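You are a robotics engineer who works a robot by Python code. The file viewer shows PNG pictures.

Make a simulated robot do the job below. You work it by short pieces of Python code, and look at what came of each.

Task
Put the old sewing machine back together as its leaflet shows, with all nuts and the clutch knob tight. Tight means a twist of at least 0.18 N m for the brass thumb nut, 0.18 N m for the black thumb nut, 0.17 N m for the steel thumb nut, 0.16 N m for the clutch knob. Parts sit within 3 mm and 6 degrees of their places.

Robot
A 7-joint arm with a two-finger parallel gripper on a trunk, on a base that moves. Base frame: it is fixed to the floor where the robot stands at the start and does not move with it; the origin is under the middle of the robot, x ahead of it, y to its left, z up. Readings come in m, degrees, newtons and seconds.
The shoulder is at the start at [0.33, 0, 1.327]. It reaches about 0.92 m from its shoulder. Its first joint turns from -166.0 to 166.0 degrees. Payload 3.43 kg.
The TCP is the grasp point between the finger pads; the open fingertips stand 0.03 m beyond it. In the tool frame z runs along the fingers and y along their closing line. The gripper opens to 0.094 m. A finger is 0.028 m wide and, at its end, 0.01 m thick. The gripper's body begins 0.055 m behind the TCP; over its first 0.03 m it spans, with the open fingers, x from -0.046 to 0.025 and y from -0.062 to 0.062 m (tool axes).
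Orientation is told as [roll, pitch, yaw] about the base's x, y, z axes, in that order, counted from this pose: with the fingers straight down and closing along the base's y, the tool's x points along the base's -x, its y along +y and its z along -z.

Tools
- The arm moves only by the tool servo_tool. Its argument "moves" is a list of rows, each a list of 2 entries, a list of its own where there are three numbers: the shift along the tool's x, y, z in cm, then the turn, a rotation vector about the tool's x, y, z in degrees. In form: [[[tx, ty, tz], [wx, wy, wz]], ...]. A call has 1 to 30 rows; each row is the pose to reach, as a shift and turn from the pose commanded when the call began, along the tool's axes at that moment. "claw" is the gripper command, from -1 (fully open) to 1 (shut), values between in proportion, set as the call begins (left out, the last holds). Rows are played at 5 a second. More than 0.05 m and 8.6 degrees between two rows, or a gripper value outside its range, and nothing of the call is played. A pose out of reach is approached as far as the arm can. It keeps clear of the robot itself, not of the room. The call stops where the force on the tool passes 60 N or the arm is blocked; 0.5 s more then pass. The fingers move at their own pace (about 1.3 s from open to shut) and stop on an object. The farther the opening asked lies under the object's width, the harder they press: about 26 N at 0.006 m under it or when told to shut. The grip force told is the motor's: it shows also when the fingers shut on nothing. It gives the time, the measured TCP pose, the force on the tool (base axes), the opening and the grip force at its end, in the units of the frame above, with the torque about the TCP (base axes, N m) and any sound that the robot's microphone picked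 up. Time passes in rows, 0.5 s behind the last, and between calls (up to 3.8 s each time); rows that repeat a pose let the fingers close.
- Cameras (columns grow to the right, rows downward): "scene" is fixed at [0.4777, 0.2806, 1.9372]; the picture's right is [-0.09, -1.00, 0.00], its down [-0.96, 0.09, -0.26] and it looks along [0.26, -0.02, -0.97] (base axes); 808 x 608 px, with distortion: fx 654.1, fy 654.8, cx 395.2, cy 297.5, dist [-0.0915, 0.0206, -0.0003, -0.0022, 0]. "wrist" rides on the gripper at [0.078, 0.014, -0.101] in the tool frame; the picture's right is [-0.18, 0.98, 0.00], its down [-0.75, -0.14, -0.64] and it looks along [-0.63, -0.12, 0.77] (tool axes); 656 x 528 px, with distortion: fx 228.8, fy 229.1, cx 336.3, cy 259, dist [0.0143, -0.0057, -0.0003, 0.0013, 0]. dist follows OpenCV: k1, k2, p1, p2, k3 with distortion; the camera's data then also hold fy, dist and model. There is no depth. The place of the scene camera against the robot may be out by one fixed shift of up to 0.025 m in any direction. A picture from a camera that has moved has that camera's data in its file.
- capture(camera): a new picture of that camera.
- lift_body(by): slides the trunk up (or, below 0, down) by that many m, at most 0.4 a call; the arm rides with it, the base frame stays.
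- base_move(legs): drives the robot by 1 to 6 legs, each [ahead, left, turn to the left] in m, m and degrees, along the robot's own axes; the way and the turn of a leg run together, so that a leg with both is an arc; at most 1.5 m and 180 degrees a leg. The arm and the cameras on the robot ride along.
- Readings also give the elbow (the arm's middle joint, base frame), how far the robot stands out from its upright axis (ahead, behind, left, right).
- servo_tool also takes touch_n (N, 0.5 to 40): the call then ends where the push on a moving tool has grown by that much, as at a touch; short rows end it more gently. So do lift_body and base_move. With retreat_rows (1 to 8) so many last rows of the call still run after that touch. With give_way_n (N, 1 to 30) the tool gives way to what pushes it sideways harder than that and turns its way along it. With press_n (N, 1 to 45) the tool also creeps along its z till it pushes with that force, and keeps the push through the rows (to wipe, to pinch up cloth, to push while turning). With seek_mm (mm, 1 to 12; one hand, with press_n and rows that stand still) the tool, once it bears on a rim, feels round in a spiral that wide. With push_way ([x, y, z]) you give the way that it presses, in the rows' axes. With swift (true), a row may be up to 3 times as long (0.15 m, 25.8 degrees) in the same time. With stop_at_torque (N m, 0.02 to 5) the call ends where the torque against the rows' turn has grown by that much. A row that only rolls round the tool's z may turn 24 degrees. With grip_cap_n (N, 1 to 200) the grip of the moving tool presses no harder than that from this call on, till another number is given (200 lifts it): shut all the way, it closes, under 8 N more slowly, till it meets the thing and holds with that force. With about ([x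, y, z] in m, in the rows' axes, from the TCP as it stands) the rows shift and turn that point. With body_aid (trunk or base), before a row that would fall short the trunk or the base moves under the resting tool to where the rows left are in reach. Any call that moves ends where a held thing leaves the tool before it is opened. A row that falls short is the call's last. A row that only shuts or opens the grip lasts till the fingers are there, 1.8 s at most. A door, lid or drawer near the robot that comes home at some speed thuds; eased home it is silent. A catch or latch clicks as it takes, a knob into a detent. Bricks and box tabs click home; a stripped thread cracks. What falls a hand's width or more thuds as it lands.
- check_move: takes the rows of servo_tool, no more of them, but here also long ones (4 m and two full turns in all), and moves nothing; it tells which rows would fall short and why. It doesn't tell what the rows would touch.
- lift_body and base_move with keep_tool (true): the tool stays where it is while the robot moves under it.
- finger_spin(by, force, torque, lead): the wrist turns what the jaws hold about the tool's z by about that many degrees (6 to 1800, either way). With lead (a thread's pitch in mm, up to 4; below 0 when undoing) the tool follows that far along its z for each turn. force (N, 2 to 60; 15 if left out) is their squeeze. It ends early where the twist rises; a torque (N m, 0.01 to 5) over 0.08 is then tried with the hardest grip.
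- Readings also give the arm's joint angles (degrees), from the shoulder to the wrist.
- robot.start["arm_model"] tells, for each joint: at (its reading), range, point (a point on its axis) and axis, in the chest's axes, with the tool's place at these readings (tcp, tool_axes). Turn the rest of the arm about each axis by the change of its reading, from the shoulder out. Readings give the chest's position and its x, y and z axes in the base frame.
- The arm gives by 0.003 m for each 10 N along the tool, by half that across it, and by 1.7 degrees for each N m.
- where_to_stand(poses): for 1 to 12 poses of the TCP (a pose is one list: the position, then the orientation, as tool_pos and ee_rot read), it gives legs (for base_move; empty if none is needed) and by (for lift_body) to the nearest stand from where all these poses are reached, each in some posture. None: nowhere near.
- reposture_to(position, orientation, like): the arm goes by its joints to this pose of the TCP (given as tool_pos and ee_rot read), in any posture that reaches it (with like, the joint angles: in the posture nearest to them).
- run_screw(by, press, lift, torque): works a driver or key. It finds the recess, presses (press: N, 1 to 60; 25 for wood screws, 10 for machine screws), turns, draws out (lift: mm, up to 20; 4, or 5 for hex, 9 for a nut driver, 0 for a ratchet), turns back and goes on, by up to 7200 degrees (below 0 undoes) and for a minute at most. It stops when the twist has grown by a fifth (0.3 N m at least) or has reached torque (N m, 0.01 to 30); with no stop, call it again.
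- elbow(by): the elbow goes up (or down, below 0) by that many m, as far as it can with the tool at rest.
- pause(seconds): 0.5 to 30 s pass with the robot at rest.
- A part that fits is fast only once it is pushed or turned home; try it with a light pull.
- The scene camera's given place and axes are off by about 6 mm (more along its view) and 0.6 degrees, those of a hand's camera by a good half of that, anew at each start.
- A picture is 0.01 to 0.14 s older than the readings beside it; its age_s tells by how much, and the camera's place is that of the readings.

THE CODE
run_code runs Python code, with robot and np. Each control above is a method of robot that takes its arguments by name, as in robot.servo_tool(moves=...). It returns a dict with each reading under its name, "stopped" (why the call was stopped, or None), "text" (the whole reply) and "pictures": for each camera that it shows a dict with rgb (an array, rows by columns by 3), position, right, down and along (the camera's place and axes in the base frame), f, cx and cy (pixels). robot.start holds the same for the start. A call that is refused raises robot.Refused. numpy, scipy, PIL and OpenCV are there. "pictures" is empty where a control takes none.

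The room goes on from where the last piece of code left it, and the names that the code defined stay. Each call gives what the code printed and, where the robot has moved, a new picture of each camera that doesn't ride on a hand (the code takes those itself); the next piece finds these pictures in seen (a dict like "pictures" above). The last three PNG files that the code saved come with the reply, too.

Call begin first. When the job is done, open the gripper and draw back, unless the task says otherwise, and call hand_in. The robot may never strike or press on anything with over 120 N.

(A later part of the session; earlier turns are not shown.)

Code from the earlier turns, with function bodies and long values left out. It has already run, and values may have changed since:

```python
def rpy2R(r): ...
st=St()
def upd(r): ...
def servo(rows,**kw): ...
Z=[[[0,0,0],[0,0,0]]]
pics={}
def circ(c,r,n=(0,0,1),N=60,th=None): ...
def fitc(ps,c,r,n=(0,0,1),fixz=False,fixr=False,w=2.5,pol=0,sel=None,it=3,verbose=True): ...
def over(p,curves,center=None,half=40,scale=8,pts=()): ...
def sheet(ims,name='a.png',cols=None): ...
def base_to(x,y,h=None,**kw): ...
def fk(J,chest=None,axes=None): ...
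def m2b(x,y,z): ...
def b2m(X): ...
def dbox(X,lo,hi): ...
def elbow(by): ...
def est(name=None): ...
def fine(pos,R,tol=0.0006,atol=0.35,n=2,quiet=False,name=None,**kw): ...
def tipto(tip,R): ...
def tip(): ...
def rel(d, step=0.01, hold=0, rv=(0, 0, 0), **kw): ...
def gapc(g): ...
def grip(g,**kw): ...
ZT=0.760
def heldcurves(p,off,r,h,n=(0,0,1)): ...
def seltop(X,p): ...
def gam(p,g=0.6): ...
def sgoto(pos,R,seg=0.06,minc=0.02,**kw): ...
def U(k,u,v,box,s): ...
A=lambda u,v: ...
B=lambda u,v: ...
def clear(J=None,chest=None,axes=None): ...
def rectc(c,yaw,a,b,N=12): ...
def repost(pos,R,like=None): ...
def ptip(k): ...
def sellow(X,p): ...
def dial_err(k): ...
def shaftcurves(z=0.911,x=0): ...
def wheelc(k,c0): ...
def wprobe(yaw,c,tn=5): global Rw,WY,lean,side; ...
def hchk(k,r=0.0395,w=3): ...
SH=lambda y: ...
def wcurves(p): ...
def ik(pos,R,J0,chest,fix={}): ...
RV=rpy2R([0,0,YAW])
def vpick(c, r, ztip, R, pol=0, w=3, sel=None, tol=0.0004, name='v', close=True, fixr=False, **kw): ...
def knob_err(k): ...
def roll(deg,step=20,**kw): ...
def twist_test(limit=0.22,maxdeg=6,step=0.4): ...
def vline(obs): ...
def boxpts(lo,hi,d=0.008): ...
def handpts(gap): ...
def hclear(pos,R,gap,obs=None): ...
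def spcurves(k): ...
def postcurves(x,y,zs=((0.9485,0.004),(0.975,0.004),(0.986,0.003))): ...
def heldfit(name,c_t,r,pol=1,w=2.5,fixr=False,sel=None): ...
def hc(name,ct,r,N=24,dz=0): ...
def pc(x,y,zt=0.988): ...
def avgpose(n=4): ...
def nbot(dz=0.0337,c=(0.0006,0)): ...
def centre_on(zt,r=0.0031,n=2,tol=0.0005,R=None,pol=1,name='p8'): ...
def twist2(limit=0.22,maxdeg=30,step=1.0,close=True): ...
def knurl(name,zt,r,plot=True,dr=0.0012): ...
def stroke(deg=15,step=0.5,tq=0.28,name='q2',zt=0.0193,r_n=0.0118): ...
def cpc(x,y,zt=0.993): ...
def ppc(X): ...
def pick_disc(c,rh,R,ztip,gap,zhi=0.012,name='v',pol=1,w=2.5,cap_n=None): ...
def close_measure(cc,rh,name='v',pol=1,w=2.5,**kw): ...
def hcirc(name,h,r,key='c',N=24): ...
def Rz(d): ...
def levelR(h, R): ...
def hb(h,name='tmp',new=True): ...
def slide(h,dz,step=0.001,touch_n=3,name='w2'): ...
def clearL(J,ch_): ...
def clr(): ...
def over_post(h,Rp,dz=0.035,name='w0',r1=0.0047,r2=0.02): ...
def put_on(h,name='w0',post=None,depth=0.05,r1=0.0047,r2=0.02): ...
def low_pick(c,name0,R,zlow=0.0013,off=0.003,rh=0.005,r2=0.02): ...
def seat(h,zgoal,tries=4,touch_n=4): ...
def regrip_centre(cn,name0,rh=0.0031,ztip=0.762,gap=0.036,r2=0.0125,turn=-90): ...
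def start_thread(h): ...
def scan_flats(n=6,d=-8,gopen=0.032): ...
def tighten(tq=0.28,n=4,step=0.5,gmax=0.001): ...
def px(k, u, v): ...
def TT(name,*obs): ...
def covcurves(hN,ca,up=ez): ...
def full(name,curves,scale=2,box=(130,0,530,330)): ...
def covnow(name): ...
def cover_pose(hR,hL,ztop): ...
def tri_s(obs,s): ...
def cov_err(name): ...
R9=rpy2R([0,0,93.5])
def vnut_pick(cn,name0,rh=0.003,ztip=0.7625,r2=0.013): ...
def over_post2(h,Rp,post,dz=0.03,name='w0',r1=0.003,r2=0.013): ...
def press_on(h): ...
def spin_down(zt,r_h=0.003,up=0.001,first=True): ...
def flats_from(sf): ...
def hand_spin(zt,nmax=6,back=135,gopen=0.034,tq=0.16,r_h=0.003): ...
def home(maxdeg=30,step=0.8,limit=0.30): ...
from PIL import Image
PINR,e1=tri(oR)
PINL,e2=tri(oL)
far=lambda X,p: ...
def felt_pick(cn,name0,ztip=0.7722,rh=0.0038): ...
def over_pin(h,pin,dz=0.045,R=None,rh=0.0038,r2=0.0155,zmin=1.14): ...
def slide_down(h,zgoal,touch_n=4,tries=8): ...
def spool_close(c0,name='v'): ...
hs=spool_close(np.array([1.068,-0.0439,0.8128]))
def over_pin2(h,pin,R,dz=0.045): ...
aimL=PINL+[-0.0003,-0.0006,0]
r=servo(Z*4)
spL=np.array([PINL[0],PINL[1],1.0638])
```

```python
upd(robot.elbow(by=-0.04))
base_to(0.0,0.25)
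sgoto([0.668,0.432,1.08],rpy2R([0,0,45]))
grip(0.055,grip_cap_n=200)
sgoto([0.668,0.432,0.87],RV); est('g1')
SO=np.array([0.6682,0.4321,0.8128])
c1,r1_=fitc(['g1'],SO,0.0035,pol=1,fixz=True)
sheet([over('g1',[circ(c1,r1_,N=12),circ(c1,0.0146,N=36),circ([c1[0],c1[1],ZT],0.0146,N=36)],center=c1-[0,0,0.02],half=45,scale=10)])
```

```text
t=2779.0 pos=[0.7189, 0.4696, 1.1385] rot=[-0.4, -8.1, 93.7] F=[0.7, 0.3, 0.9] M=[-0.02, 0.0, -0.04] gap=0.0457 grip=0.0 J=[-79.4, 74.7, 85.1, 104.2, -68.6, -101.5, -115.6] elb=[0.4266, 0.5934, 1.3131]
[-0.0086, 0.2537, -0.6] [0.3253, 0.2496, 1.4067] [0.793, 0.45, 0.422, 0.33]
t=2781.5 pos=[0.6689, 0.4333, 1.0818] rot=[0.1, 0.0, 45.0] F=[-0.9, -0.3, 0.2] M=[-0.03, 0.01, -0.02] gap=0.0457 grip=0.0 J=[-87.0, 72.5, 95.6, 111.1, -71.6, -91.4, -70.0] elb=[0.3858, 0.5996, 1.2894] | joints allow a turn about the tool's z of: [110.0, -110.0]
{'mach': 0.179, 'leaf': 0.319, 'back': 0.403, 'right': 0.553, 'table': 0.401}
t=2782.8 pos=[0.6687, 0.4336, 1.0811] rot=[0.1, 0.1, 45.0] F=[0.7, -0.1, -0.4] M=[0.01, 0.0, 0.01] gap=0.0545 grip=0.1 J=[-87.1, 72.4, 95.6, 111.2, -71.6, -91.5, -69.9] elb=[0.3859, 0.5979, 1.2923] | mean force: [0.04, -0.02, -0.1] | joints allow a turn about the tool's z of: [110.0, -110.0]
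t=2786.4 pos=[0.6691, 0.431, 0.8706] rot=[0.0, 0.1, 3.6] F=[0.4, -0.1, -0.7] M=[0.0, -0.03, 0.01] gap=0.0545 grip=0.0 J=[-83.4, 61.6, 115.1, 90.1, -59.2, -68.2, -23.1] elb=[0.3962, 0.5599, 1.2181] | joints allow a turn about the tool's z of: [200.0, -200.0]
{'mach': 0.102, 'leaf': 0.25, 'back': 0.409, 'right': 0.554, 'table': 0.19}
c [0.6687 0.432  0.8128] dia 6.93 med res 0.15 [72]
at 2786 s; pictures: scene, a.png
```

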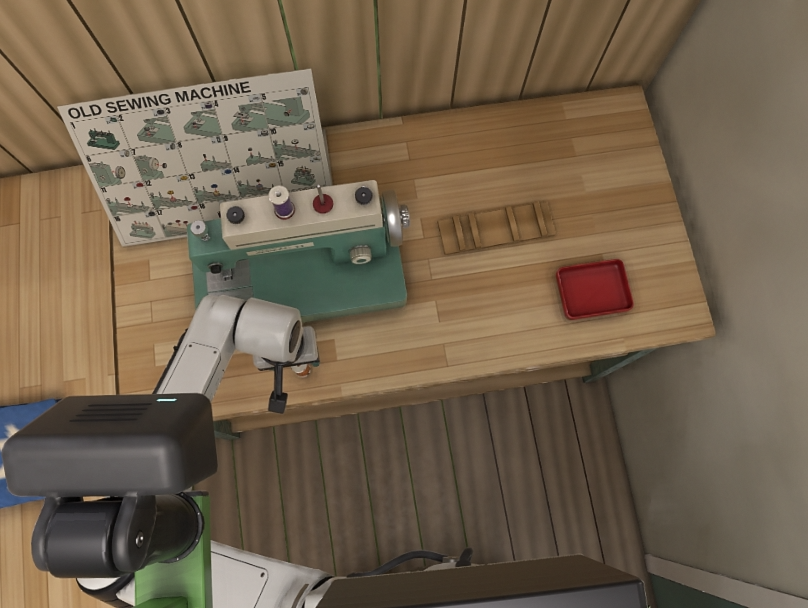

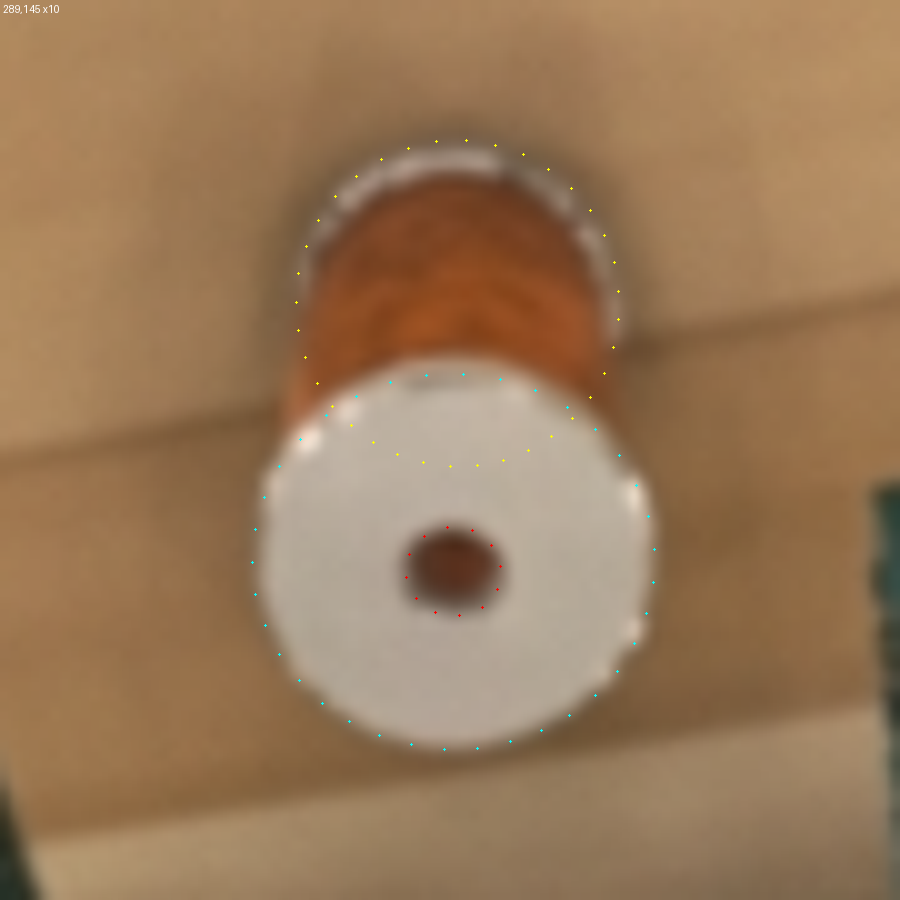

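```python
e=np.array([c1[0],c1[1],0.803])-pics['g1']['tcp']; print(e)
rel(e,step=0.004,hold=2,touch_n=3); est('g2'); print(pics['g2']['tcp'].round(4),clear())
c1,r1_=fitc(['g2'],c1,0.0035,pol=1,fixz=True); p=pics['g2']; ct_=p['R'].T@(c1-p['tcp']); print('in tool',(ct_*1000).round(1))
if abs(ct_[1])>0.001 or abs(ct_[0])>0.003:
    servo([[[ct_[0]*70,ct_[1]*80,0],[0,0,0]]]*3,touch_n=3); est('g2'); c1,r1_=fitc(['g2'],c1,0.0035,pol=1,fixz=True); p=pics['g2']; ct_=p['R'].T@(c1-p['tcp']); print('in tool',(ct_*1000).round(1))
if abs(ct_[1])<0.002 and not st.r['stopped']: ho=spool_close(c1)
```

```text
[-0.0003  0.0004 -0.0674]
t=2790.3 pos=[0.6677, 0.4316, 0.8034] rot=[0.0, 0.0, 3.8] F=[-0.3, 0.3, 0.7] M=[0.01, -0.03, 0.01] gap=0.0545 grip=0.1 J=[-81.0, 55.4, 116.8, 78.5, -56.7, -61.6, -18.5] elb=[0.4051, 0.5349, 1.1813] | mean force: [-0.19, 0.2, -0.06] | joints allow a turn about the tool's z of: [200.0, -200.0]
[0.6679 0.4323 0.8033] {'mach': 0.098, 'leaf': 0.25, 'back': 0.413, 'right': 0.554, 'table': 0.124}
c [0.6679 0.4318 0.8128] dia 7.54 med res 0.12 [69]
in tool [-0.  -0.5 -9.5]
t=2792.7 pos=[0.6678, 0.4318, 0.8029] rot=[0.0, 0.1, 3.8] F=[0.9, 0.2, 0.7] M=[0.0, -0.03, -0.01] gap=0.028 grip=15.9 J=[-81.0, 55.3, 116.7, 78.3, -56.8, -61.6, -18.3] elb=[0.4051, 0.5349, 1.1813] | mean force: [-0.2, -0.12, 0.22] | joints allow a turn about the tool's z of: [200.0, -200.0]
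c [0.6686 0.4324 0.8128] dia 7.96 med res 0.06 [43]
{'c': array([-0.0006, -0.0002, -0.01  ]), 'n': array([ 0.003 , -0.0001, -1.    ]), 'r': 0.004, 'b': array([-0.0008, -0.0002,  0.0428])}
t=2793.7 pos=[0.6685, 0.432, 0.8329] rot=[0.0, 0.1, 3.5] F=[0.8, 0.7, -0.8] M=[0.02, 0.0, -0.05] gap=0.0279 grip=15.5 J=[-81.9, 58.6, 116.7, 83.8, -58.0, -64.1, -20.9] elb=[0.4062, 0.5499, 1.2008] | joints allow a turn about the tool's z of: [200.0, -200.0]
at 2794 s; pictures: scene, a.png
```

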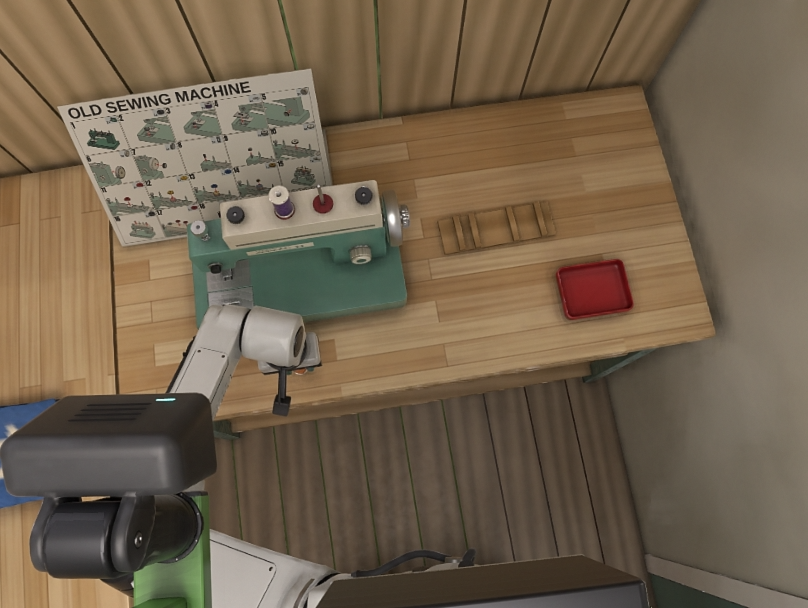

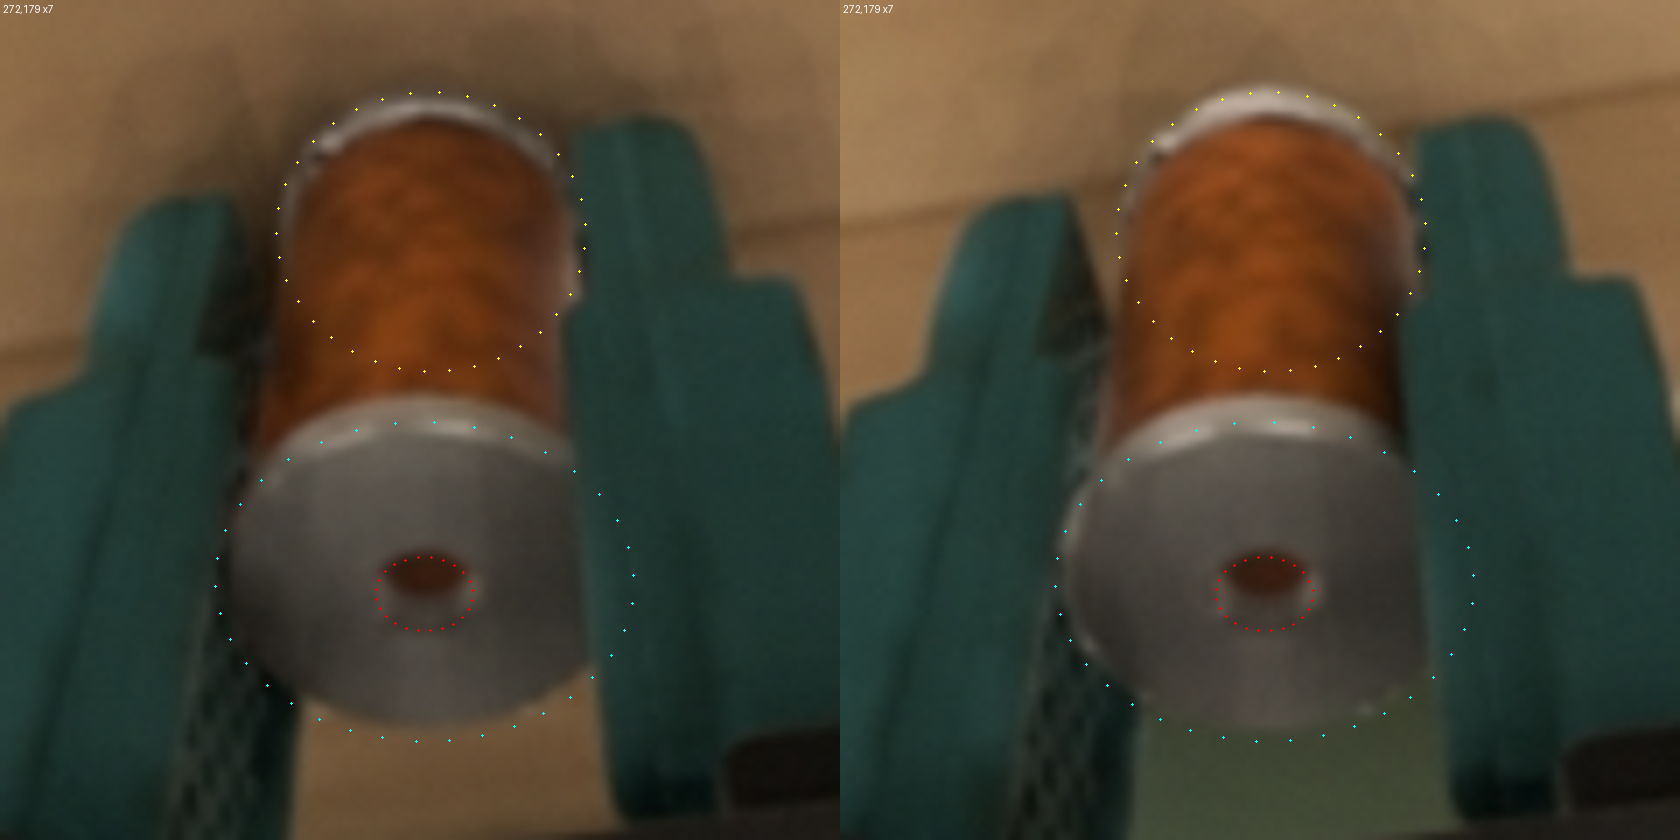

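```python
p=pics['v2']
def arcsel(sign,frac=0.45):
    def s_(X,p):
        d=X-X.mean(0); v=X.mean(0)-p['position']; v[2]=0; v/=np.linalg.norm(v)
        return sign*(d@v)/np.linalg.norm(d,axis=1)>frac
    return s_
ct1=heldfit('v2',ho['c']+[0.0008,0.0002,0],0.0146,pol=0,w=1.8,fixr=True,sel=arcsel(1))
cb1=heldfit('v2',ho['b']+[0.0008,0.0002,0],0.0146,pol=-1,w=1.8,fixr=True,sel=arcsel(-1))
ho['c']=ho['c']+[0.0008,0.0002,0]; ho['b']=ho['b']+[0.0010,0.0002,0]
sheet([over('v2',[hcirc('v2',ho,0.0035),hcirc('v2',ho,0.0146,N=36),hcirc('v2',ho,0.0146,'b',N=36)],center=p['tcp']+p['R']@(ho['c']*.6+ho['b']*.4),half=60,scale=7)],name='b.png')
sgoto([0.668,0.432,1.0],rpy2R([0,0,30]))
if st.r['joint angles'][1]>68: upd(robot.elbow(by=-0.04))
sgoto([0.70,0.42,1.158],rpy2R([0,0,80]))
base_to(0.15,0.17)
over_pin2(ho,PINR,R9)
```

```text
v2 held c (tool mm) [ 0.29 -0.31 -9.96] dia 29.2
v2 held c (tool mm) [-0.07 -0.05 42.84] dia 29.2
t=2796.4 pos=[0.6686, 0.4321, 1.0009] rot=[0.2, 0.5, 30.0] F=[-0.1, -0.9, -0.7] M=[-0.02, 0.02, -0.04] gap=0.0279 grip=15.2 J=[-86.9, 68.4, 104.1, 105.4, -65.6, -83.5, -52.9] elb=[0.3841, 0.5874, 1.261] | joints allow a turn about the tool's z of: [140.0, -140.0]
{'mach': 0.14, 'leaf': 0.285, 'back': 0.403, 'right': 0.554, 'table': 0.322}
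t=2800.4 pos=[0.701, 0.4199, 1.1595] rot=[0.2, -0.3, 80.3] F=[0.4, 0.0, -0.4] M=[0.0, 0.0, 0.0] gap=0.0279 grip=15.6 J=[-80.2, 76.6, 85.6, 109.6, -78.5, -98.8, -108.6] elb=[0.4273, 0.5988, 1.3237] | joints allow a turn about the tool's z of: [90.0, -70.0]
{'mach': 0.213, 'leaf': 0.339, 'back': 0.369, 'right': 0.553, 'table': 0.478}
t=2802.4 pos=[0.8552, 0.3405, 1.159] rot=[0.2, -0.4, 80.3] F=[-0.3, 0.0, 0.0] M=[0.0, 0.01, 0.01] gap=0.0279 grip=14.9 J=[-80.3, 76.6, 85.6, 109.7, -78.5, -98.8, -108.6] elb=[0.5795, 0.5197, 1.3244]
[0.1514, 0.1702, -0.4] [0.482, 0.1703, 1.4056] [0.78, 0.45, 0.427, 0.306]
t=2803.8 pos=[0.8773, 0.3556, 1.1567] rot=[-0.1, 0.3, 93.6] F=[0.7, -0.1, -0.7] M=[0.02, -0.01, -0.01] gap=0.0279 grip=14.7 J=[-78.3, 75.4, 83.8, 104.1, -77.5, -99.1, -117.8] elb=[0.5895, 0.5148, 1.3176] | joints allow a turn about the tool's z of: [120.0, -60.0]
{'mach': 0.161, 'leaf': 0.233, 'back': 0.201, 'right': 0.465, 'table': 0.476}
bottom [0.8786 0.3544 1.1138] axis [-0.002   0.0026  1.    ]
at 2804 s; pictures: scene, b.png, a.png
```

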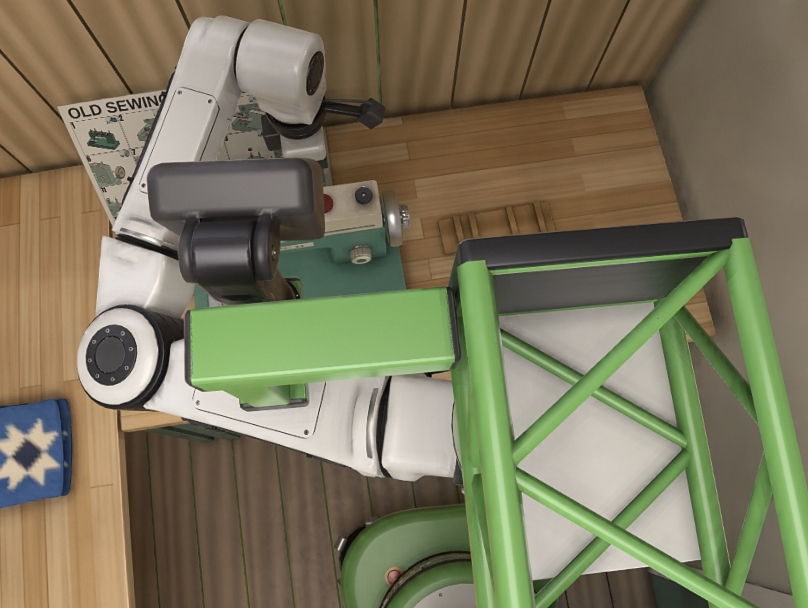

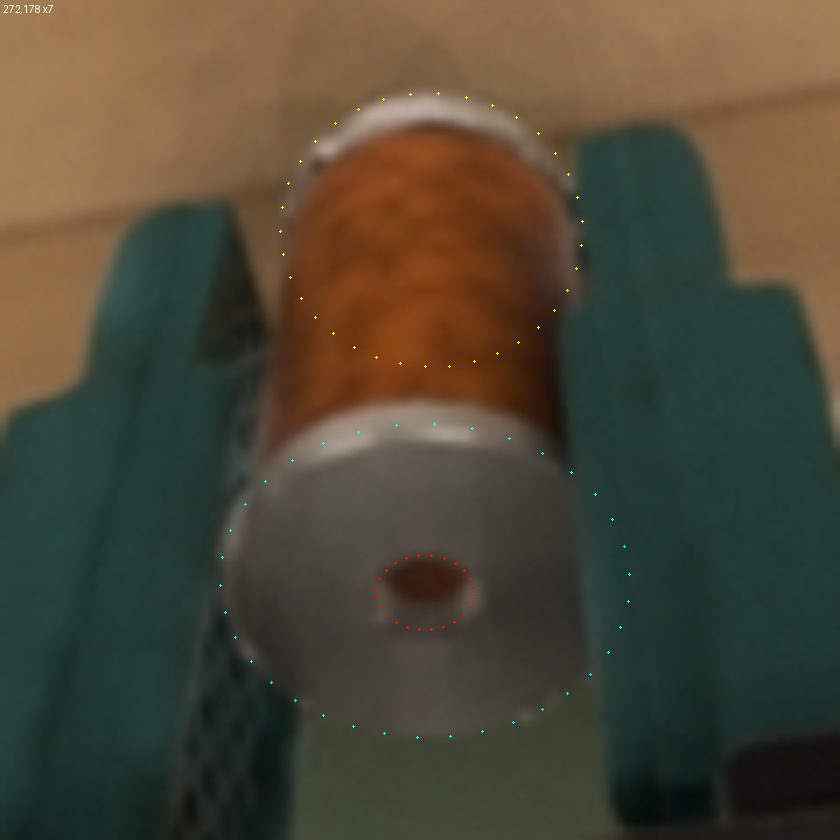

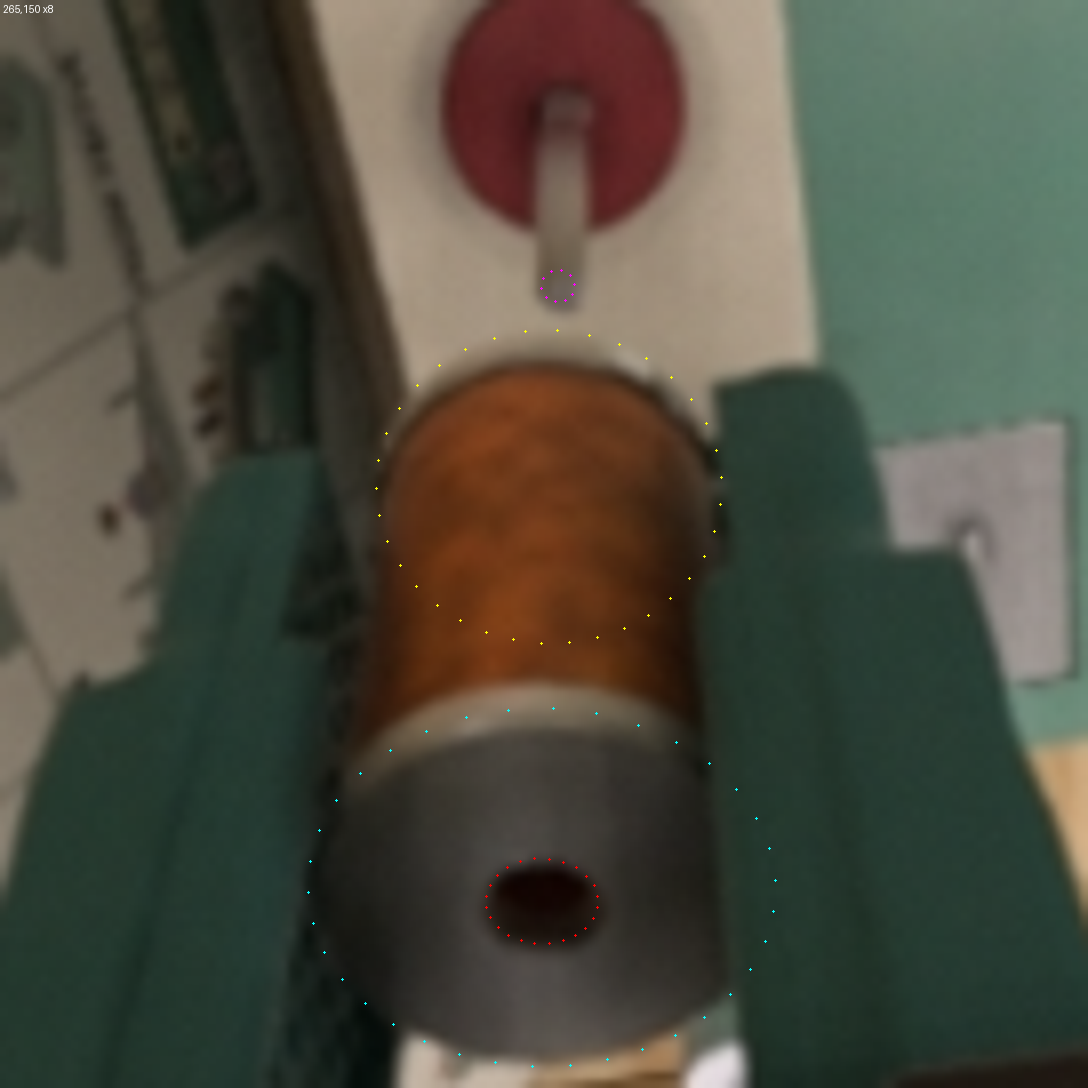

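```python
ho['b']=ho['b']+[-0.0002,0,0]; ho['c']=ho['c']+[-0.0002,0,0]
aimR=PINR+[-0.0004,-0.0005,0]
put_on(ho,'w0',post=aimR,depth=0.016,r1=0.0035,r2=0.0146)
```

```text
e [ -0.9  -1.4 -39.1]
t=2806.0 pos=[0.8775, 0.3534, 1.1178] rot=[-0.2, 0.4, 93.6] F=[0.3, -0.1, -0.1] M=[0.0, -0.02, 0.02] gap=0.0279 grip=15.2 J=[-79.0, 72.8, 87.4, 103.5, -74.0, -96.1, -117.0] elb=[0.5907, 0.5084, 1.2969] | mean force: [-0.31, 0.27, -0.09] | joints allow a turn about the tool's z of: [150.0, -60.0]
bottom [0.8782 0.3527 1.0749] e [-0.5  0.5 -5.2]
t=2808.3 pos=[0.8782, 0.3533, 1.1106] rot=[-0.1, 0.1, 93.8] F=[0.1, 1.3, -0.9] M=[0.09, 0.03, -0.03] gap=0.0279 grip=14.9 J=[-78.9, 72.3, 87.9, 103.2, -73.2, -95.8, -116.9] elb=[0.5859, 0.5088, 1.2921] STOP:stopped in row 9: the force on the tool changed by as much as was asked; the commanded pose now lies on the row's line, as far along as the tool got | joints allow a turn about the tool's z of: [150.0, -60.0] | stopped in row 9: the force on the tool changed by as much as was asked; the commanded pose now lies on the row's line, as far along as the tool got
bottom [0.8789 0.3524 1.0685]
at 2808 s; pictures: scene, a.png
```

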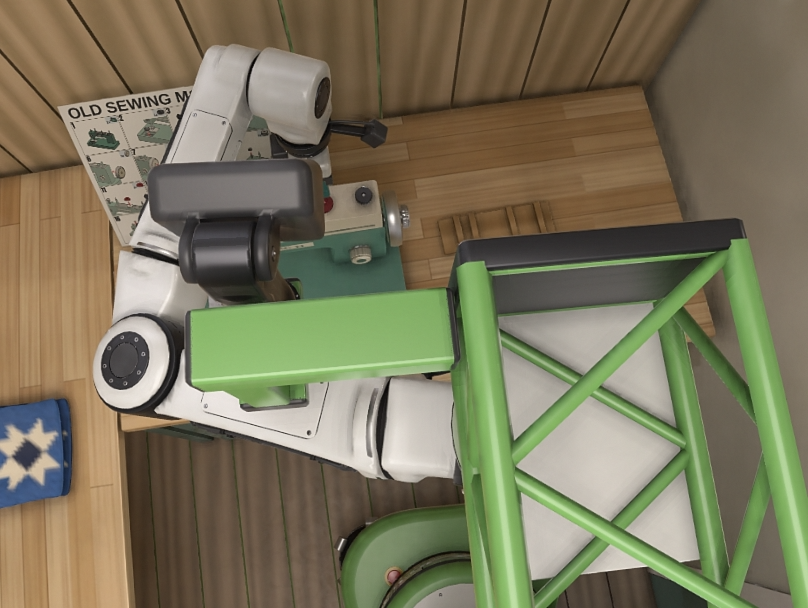

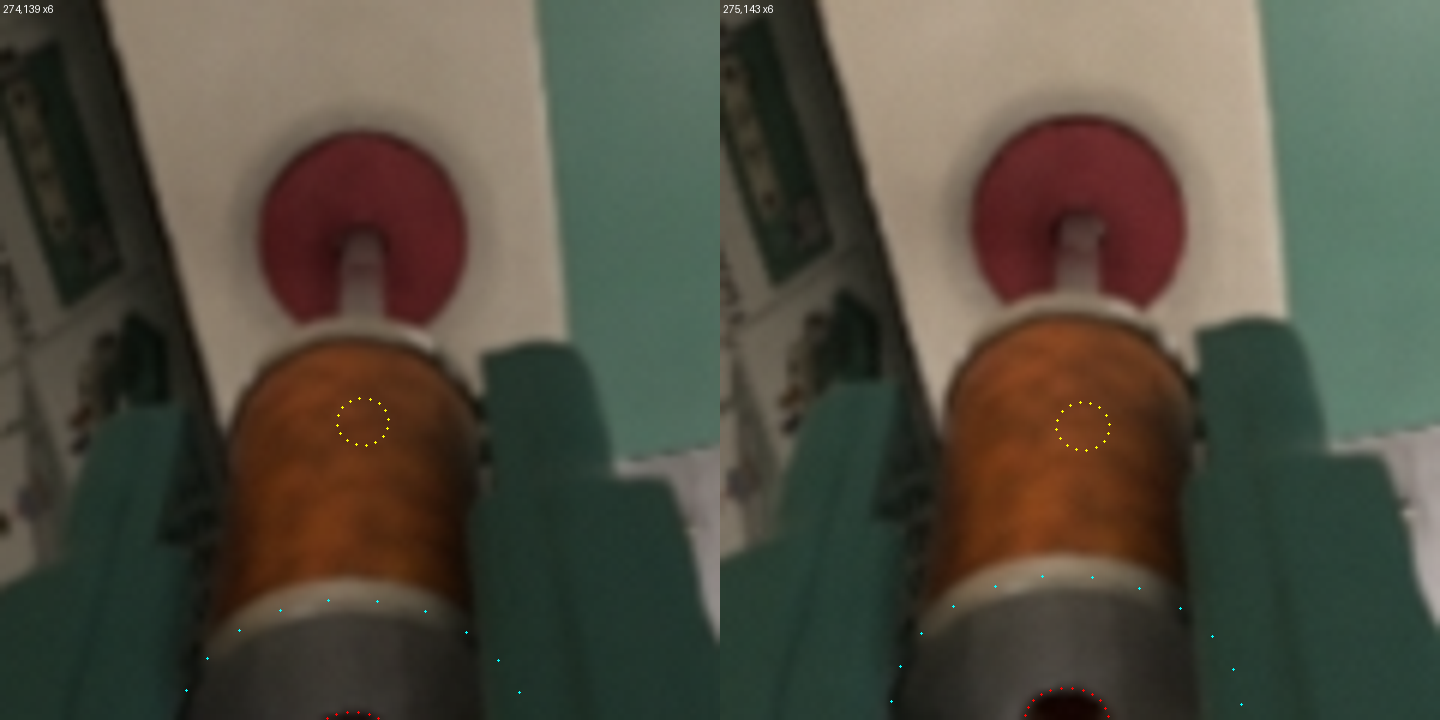

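```python
b=slide_down(ho,1.0135)
if b[2]<1.016:
    r=rel([0,0,-0.005],step=0.0005,touch_n=3); print(hb(ho,'w2').round(4)); r=servo(Z*4); print(r['mean force'])
sheet([over('w2',[hcirc('w2',ho,0.0035),hcirc('w2',ho,0.0146,N=36),hcirc('w2',ho,0.0146,'b',N=36),circ(PINR,0.0017,N=10)],center=PINR-[0,0,0.025],half=68,scale=7)])
```

```text
bottom [0.8789 0.3524 1.0685] F [-0.49  3.07 -0.71]
t=2809.8 pos=[0.8782, 0.3533, 1.1107] rot=[0.0, 0.2, 93.6] F=[-1.0, 1.9, 0.2] M=[0.12, 0.05, -0.03] gap=0.0279 grip=15.7 J=[-78.9, 72.3, 87.9, 103.2, -73.2, -95.8, -116.9] elb=[0.5859, 0.5088, 1.2921] | mean force: [-0.74, 2.97, -0.94] | joints allow a turn about the tool's z of: [150.0, -60.0]
t=2814.2 pos=[0.8755, 0.3531, 1.0932] rot=[-0.1, 0.3, 93.6] F=[-1.1, 1.5, 0.4] M=[0.06, 0.08, -0.03] gap=0.0279 grip=15.8 J=[-79.3, 70.6, 89.2, 102.4, -71.3, -94.6, -116.0] elb=[0.5857, 0.5044, 1.2846] | joints allow a turn about the tool's z of: [170.0, -60.0]
bottom [0.8774 0.353  1.0504] F [-0.39  1.2   0.24]
t=2815.8 pos=[0.8756, 0.3532, 1.0927] rot=[0.0, 0.3, 93.6] F=[-0.2, -0.1, 0.3] M=[0.02, 0.05, 0.01] gap=0.0279 grip=15.2 J=[-79.3, 70.5, 89.3, 102.3, -71.3, -94.6, -115.9] elb=[0.5857, 0.5044, 1.2846] | mean force: [-0.56, -0.4, -0.07] | joints allow a turn about the tool's z of: [170.0, -60.0]
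t=2820.1 pos=[0.8776, 0.354, 1.0727] rot=[-0.1, 0.3, 93.6] F=[-0.6, -0.5, -0.8] M=[0.0, 0.0, -0.03] gap=0.0279 grip=15.6 J=[-79.6, 68.8, 90.7, 101.3, -69.3, -93.2, -115.0] elb=[0.5812, 0.5031, 1.2702] | joints allow a turn about the tool's z of: [180.0, -70.0]
bottom [0.8784 0.3535 1.0292] F [-0.04 -0.2   0.02]
t=2824.5 pos=[0.8783, 0.3542, 1.0575] rot=[-0.1, 0.3, 93.6] F=[0.6, 0.2, 0.7] M=[0.02, 0.03, -0.02] gap=0.0279 grip=15.2 J=[-79.6, 68.1, 92.3, 100.3, -68.3, -91.6, -114.6] elb=[0.5808, 0.5009, 1.2652] | joints allow a turn about the tool's z of: [190.0, -70.0]
bottom [0.8793 0.3537 1.0143] F [-0.5   0.35  0.14]
t=2825.9 pos=[0.877, 0.3547, 1.0563] rot=[-0.2, 0.4, 93.6] F=[-0.3, 0.4, 0.2] M=[0.02, 0.03, 0.0] gap=0.0279 grip=15.7 J=[-79.7, 68.0, 92.3, 100.2, -68.2, -91.5, -114.5] elb=[0.5816, 0.4993, 1.2652] | joints allow a turn about the tool's z of: [190.0, -70.0]
final bottom [0.878  0.354  1.0133]
t=2827.3 pos=[0.8769, 0.3543, 1.0552] rot=[-0.2, 0.4, 93.6] F=[0.1, -0.1, 0.7] M=[0.01, 0.02, 0.02] gap=0.0279 grip=16.1 J=[-79.7, 67.9, 92.4, 100.3, -68.1, -91.4, -114.5] elb=[0.5792, 0.4974, 1.2625] STOP:stopped in row 4: the force on the tool changed by as much as was asked; the commanded pose now lies on the row's line, as far along as the tool got | joints allow a turn about the tool's z of: [190.0, -70.0] | stopped in row 4: the force on the tool changed by as much as was asked; the commanded pose now lies on the row's line, as far along as the tool got
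[0.8779 0.3533 1.0125]
[-0.15, 0.12, 1.15]
at 2828 s; pictures: scene, a.png
```

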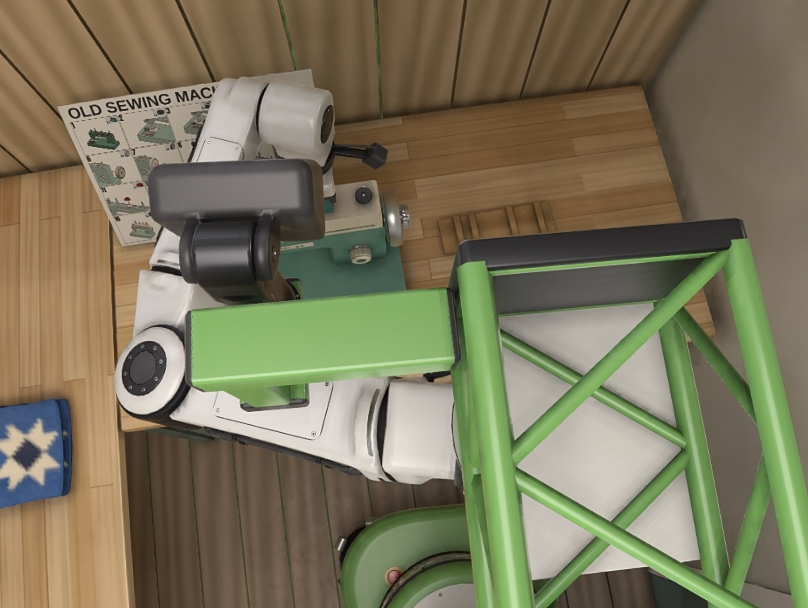

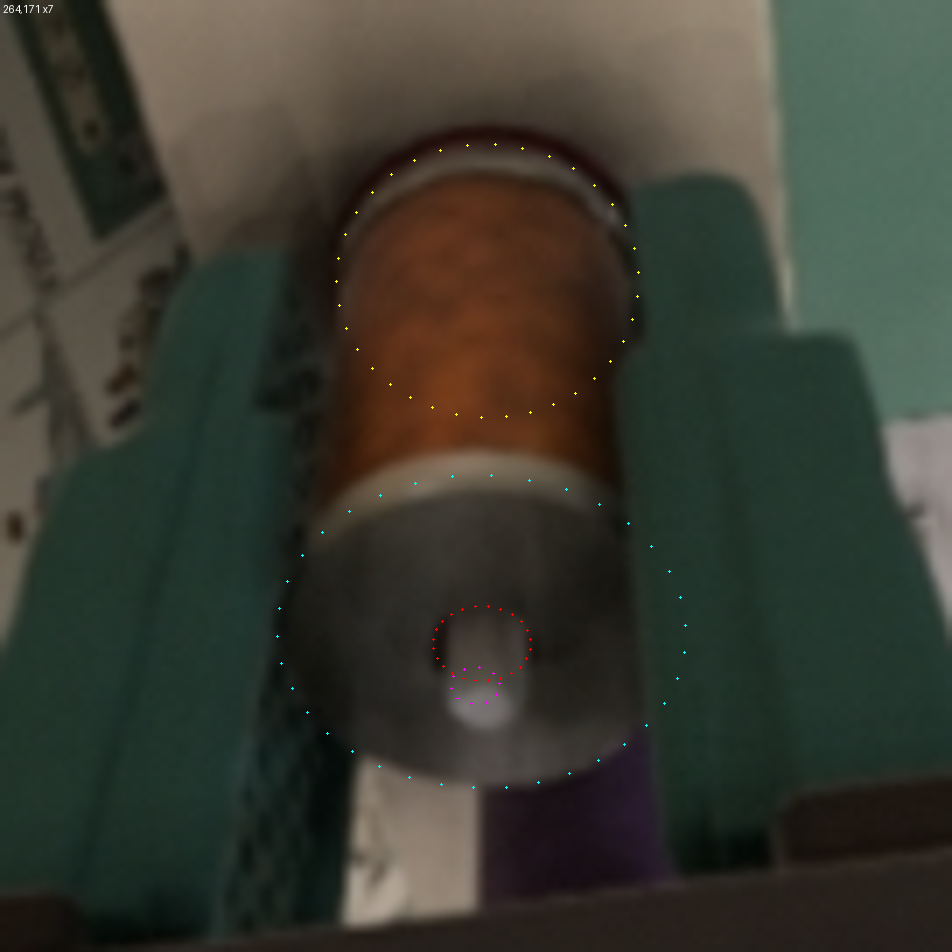

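```python
grip(0.046,grip_cap_n=200); est('w3')
rel([0,0,0.085],step=0.012); est('w4')
spR=np.array([PINR[0],PINR[1],1.0638])
sheet([over(k,[circ(spR,0.0146,N=30),circ([PINR[0],PINR[1],1.011],0.0146,N=30),circ(spL,0.0146,N=30)],center=PINR+[0,0.02,-0.02],half=75,scale=5) for k in ['w3','w4']])
grip(0.094)
sgoto([0.85,0.36,1.14],rpy2R([0,0,45]))
base_to(0.0,0.25)
```

```text
t=2829.0 pos=[0.8771, 0.3545, 1.0548] rot=[-0.1, 0.3, 93.5] F=[0.3, 0.4, -0.4] M=[0.02, -0.01, 0.01] gap=0.0461 grip=0.0 J=[-79.7, 67.9, 92.4, 100.2, -68.1, -91.4, -114.5] elb=[0.5792, 0.4974, 1.2625] | mean force: [-0.23, -0.06, 0.69] | joints allow a turn about the tool's z of: [190.0, -70.0]
t=2831.2 pos=[0.8774, 0.3525, 1.1391] rot=[-0.1, 0.3, 93.5] F=[-0.7, -0.2, -0.7] M=[-0.01, -0.01, 0.03] gap=0.0461 grip=0.1 J=[-78.7, 74.0, 85.1, 104.1, -75.8, -98.2, -117.5] elb=[0.5909, 0.5126, 1.3053] | joints allow a turn about the tool's z of: [140.0, -60.0]
t=2832.4 pos=[0.8779, 0.3529, 1.1391] rot=[-0.1, 0.4, 93.6] F=[-0.6, -1.1, -0.4] M=[0.0, 0.0, 0.0] gap=0.0937 grip=0.1 J=[-78.6, 74.0, 85.0, 103.9, -75.8, -98.2, -117.4] elb=[0.5909, 0.5126, 1.3053] | mean force: [0.12, 0.2, 0.13] | joints allow a turn about the tool's z of: [140.0, -60.0]
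t=2834.8 pos=[0.8492, 0.3593, 1.1396] rot=[-0.1, -0.1, 44.9] F=[0.9, -0.1, -0.3] M=[-0.02, -0.01, 0.01] gap=0.0937 grip=0.0 J=[-82.9, 77.6, 89.0, 108.6, -78.5, -94.8, -70.1] elb=[0.5648, 0.5222, 1.3234] | joints allow a turn about the tool's z of: [80.0, -110.0]
{'mach': 0.144, 'leaf': 0.23, 'back': 0.227, 'right': 0.465, 'table': 0.459}
t=2836.7 pos=[0.6949, 0.4425, 1.1379] rot=[-0.1, 0.0, 45.1] F=[0.2, -0.7, -0.2] M=[-0.01, 0.02, -0.03] gap=0.0937 grip=0.1 J=[-82.9, 77.6, 89.0, 108.5, -78.5, -94.8, -70.2] elb=[0.4101, 0.608, 1.3263]
[-0.0049, 0.2548, 0.1] [0.3256, 0.2526, 1.4034] [0.769, 0.45, 0.43, 0.325]
at 2837 s; pictures: scene, a.png
```

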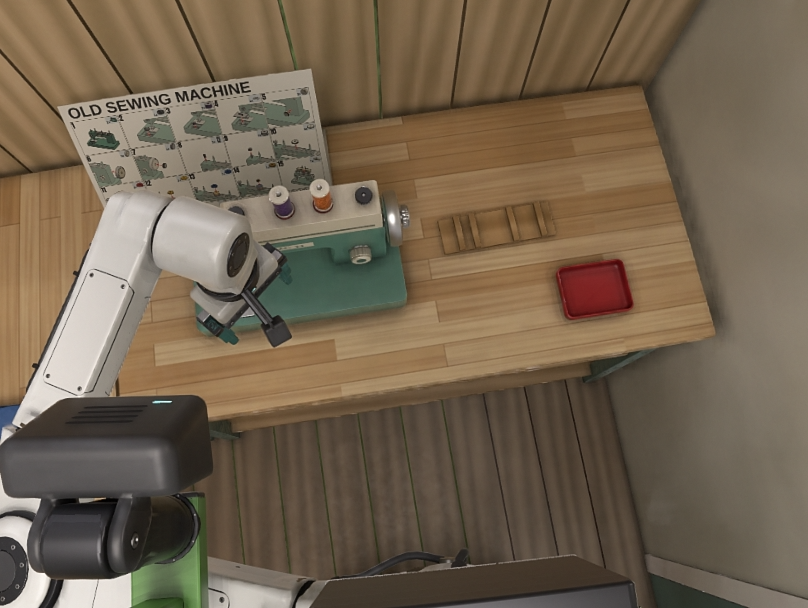

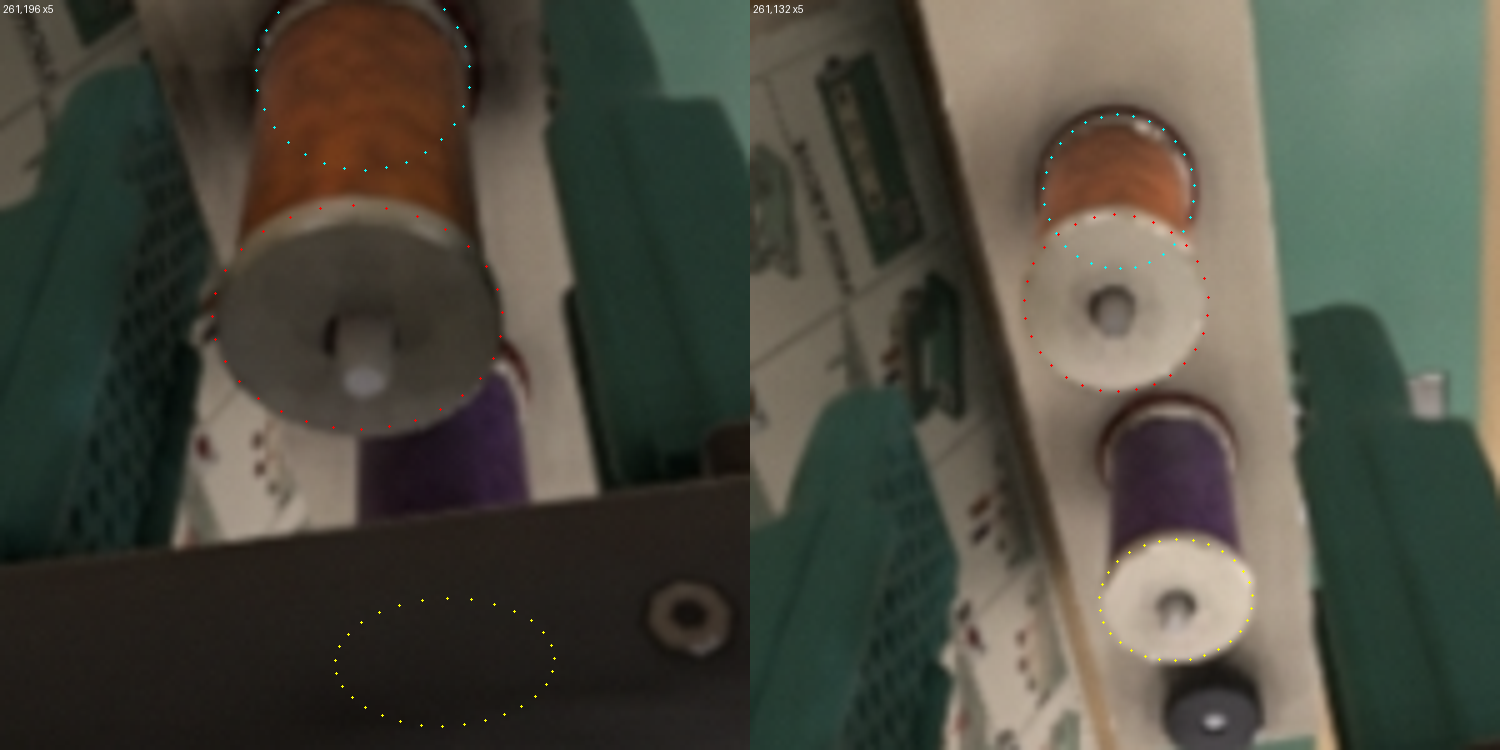

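```python
base_to(-0.06,0.25)
RF=Rz(3.5)@rpy2R([0,-35,0])
sgoto([0.70,0.42,1.04],RF); est('j0')
sgoto([0.72,0.27,0.98],RF); est('j1')
for k,nm in (('j0','a.png'),('j1','b.png')):
    Image.fromarray(pics[k]['rgb'][:330]).rotate(180).resize((1640,825),Image.LANCZOS).save(nm)
```

```text
t=2838.0 pos=[0.6405, 0.4377, 1.1399] rot=[-0.1, 0.0, 45.1] F=[-0.3, -0.5, -0.1] M=[-0.01, 0.01, -0.03] gap=0.0937 grip=0.1 J=[-82.9, 77.6, 89.0, 108.5, -78.5, -94.8, -70.2] elb=[0.3547, 0.6037, 1.3248]
[-0.0569, 0.2454, -0.1] [0.2711, 0.248, 1.4035] [0.769, 0.45, 0.431, 0.321]
t=2841.1 pos=[0.6996, 0.4221, 1.0408] rot=[-0.3, -35.0, 3.8] F=[0.6, -0.2, -0.2] M=[0.0, -0.02, 0.0] gap=0.0937 grip=0.1 J=[-90.4, 69.5, 104.1, 115.1, -44.8, -57.6, -38.4] elb=[0.3065, 0.5913, 1.2643] | joints allow a turn about the tool's z of: [40.0, -190.0]
{'mach': 0.191, 'leaf': 0.336, 'back': 0.48, 'right': 0.557, 'table': 0.336}
t=2843.8 pos=[0.7208, 0.2705, 0.9814] rot=[-0.3, -34.9, 3.5] F=[0.0, 0.5, 0.3] M=[-0.02, 0.02, 0.04] gap=0.0937 grip=0.0 J=[-73.5, 54.4, 104.7, 115.8, -24.9, -71.3, -52.9] elb=[0.3898, 0.5191, 1.1799] | joints allow a turn about the tool's z of: [90.0, -170.0]
{'mach': 0.164, 'leaf': 0.317, 'back': 0.468, 'right': 0.557, 'table': 0.277}
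at 2844 s; pictures: scene, a.png, b.png
```

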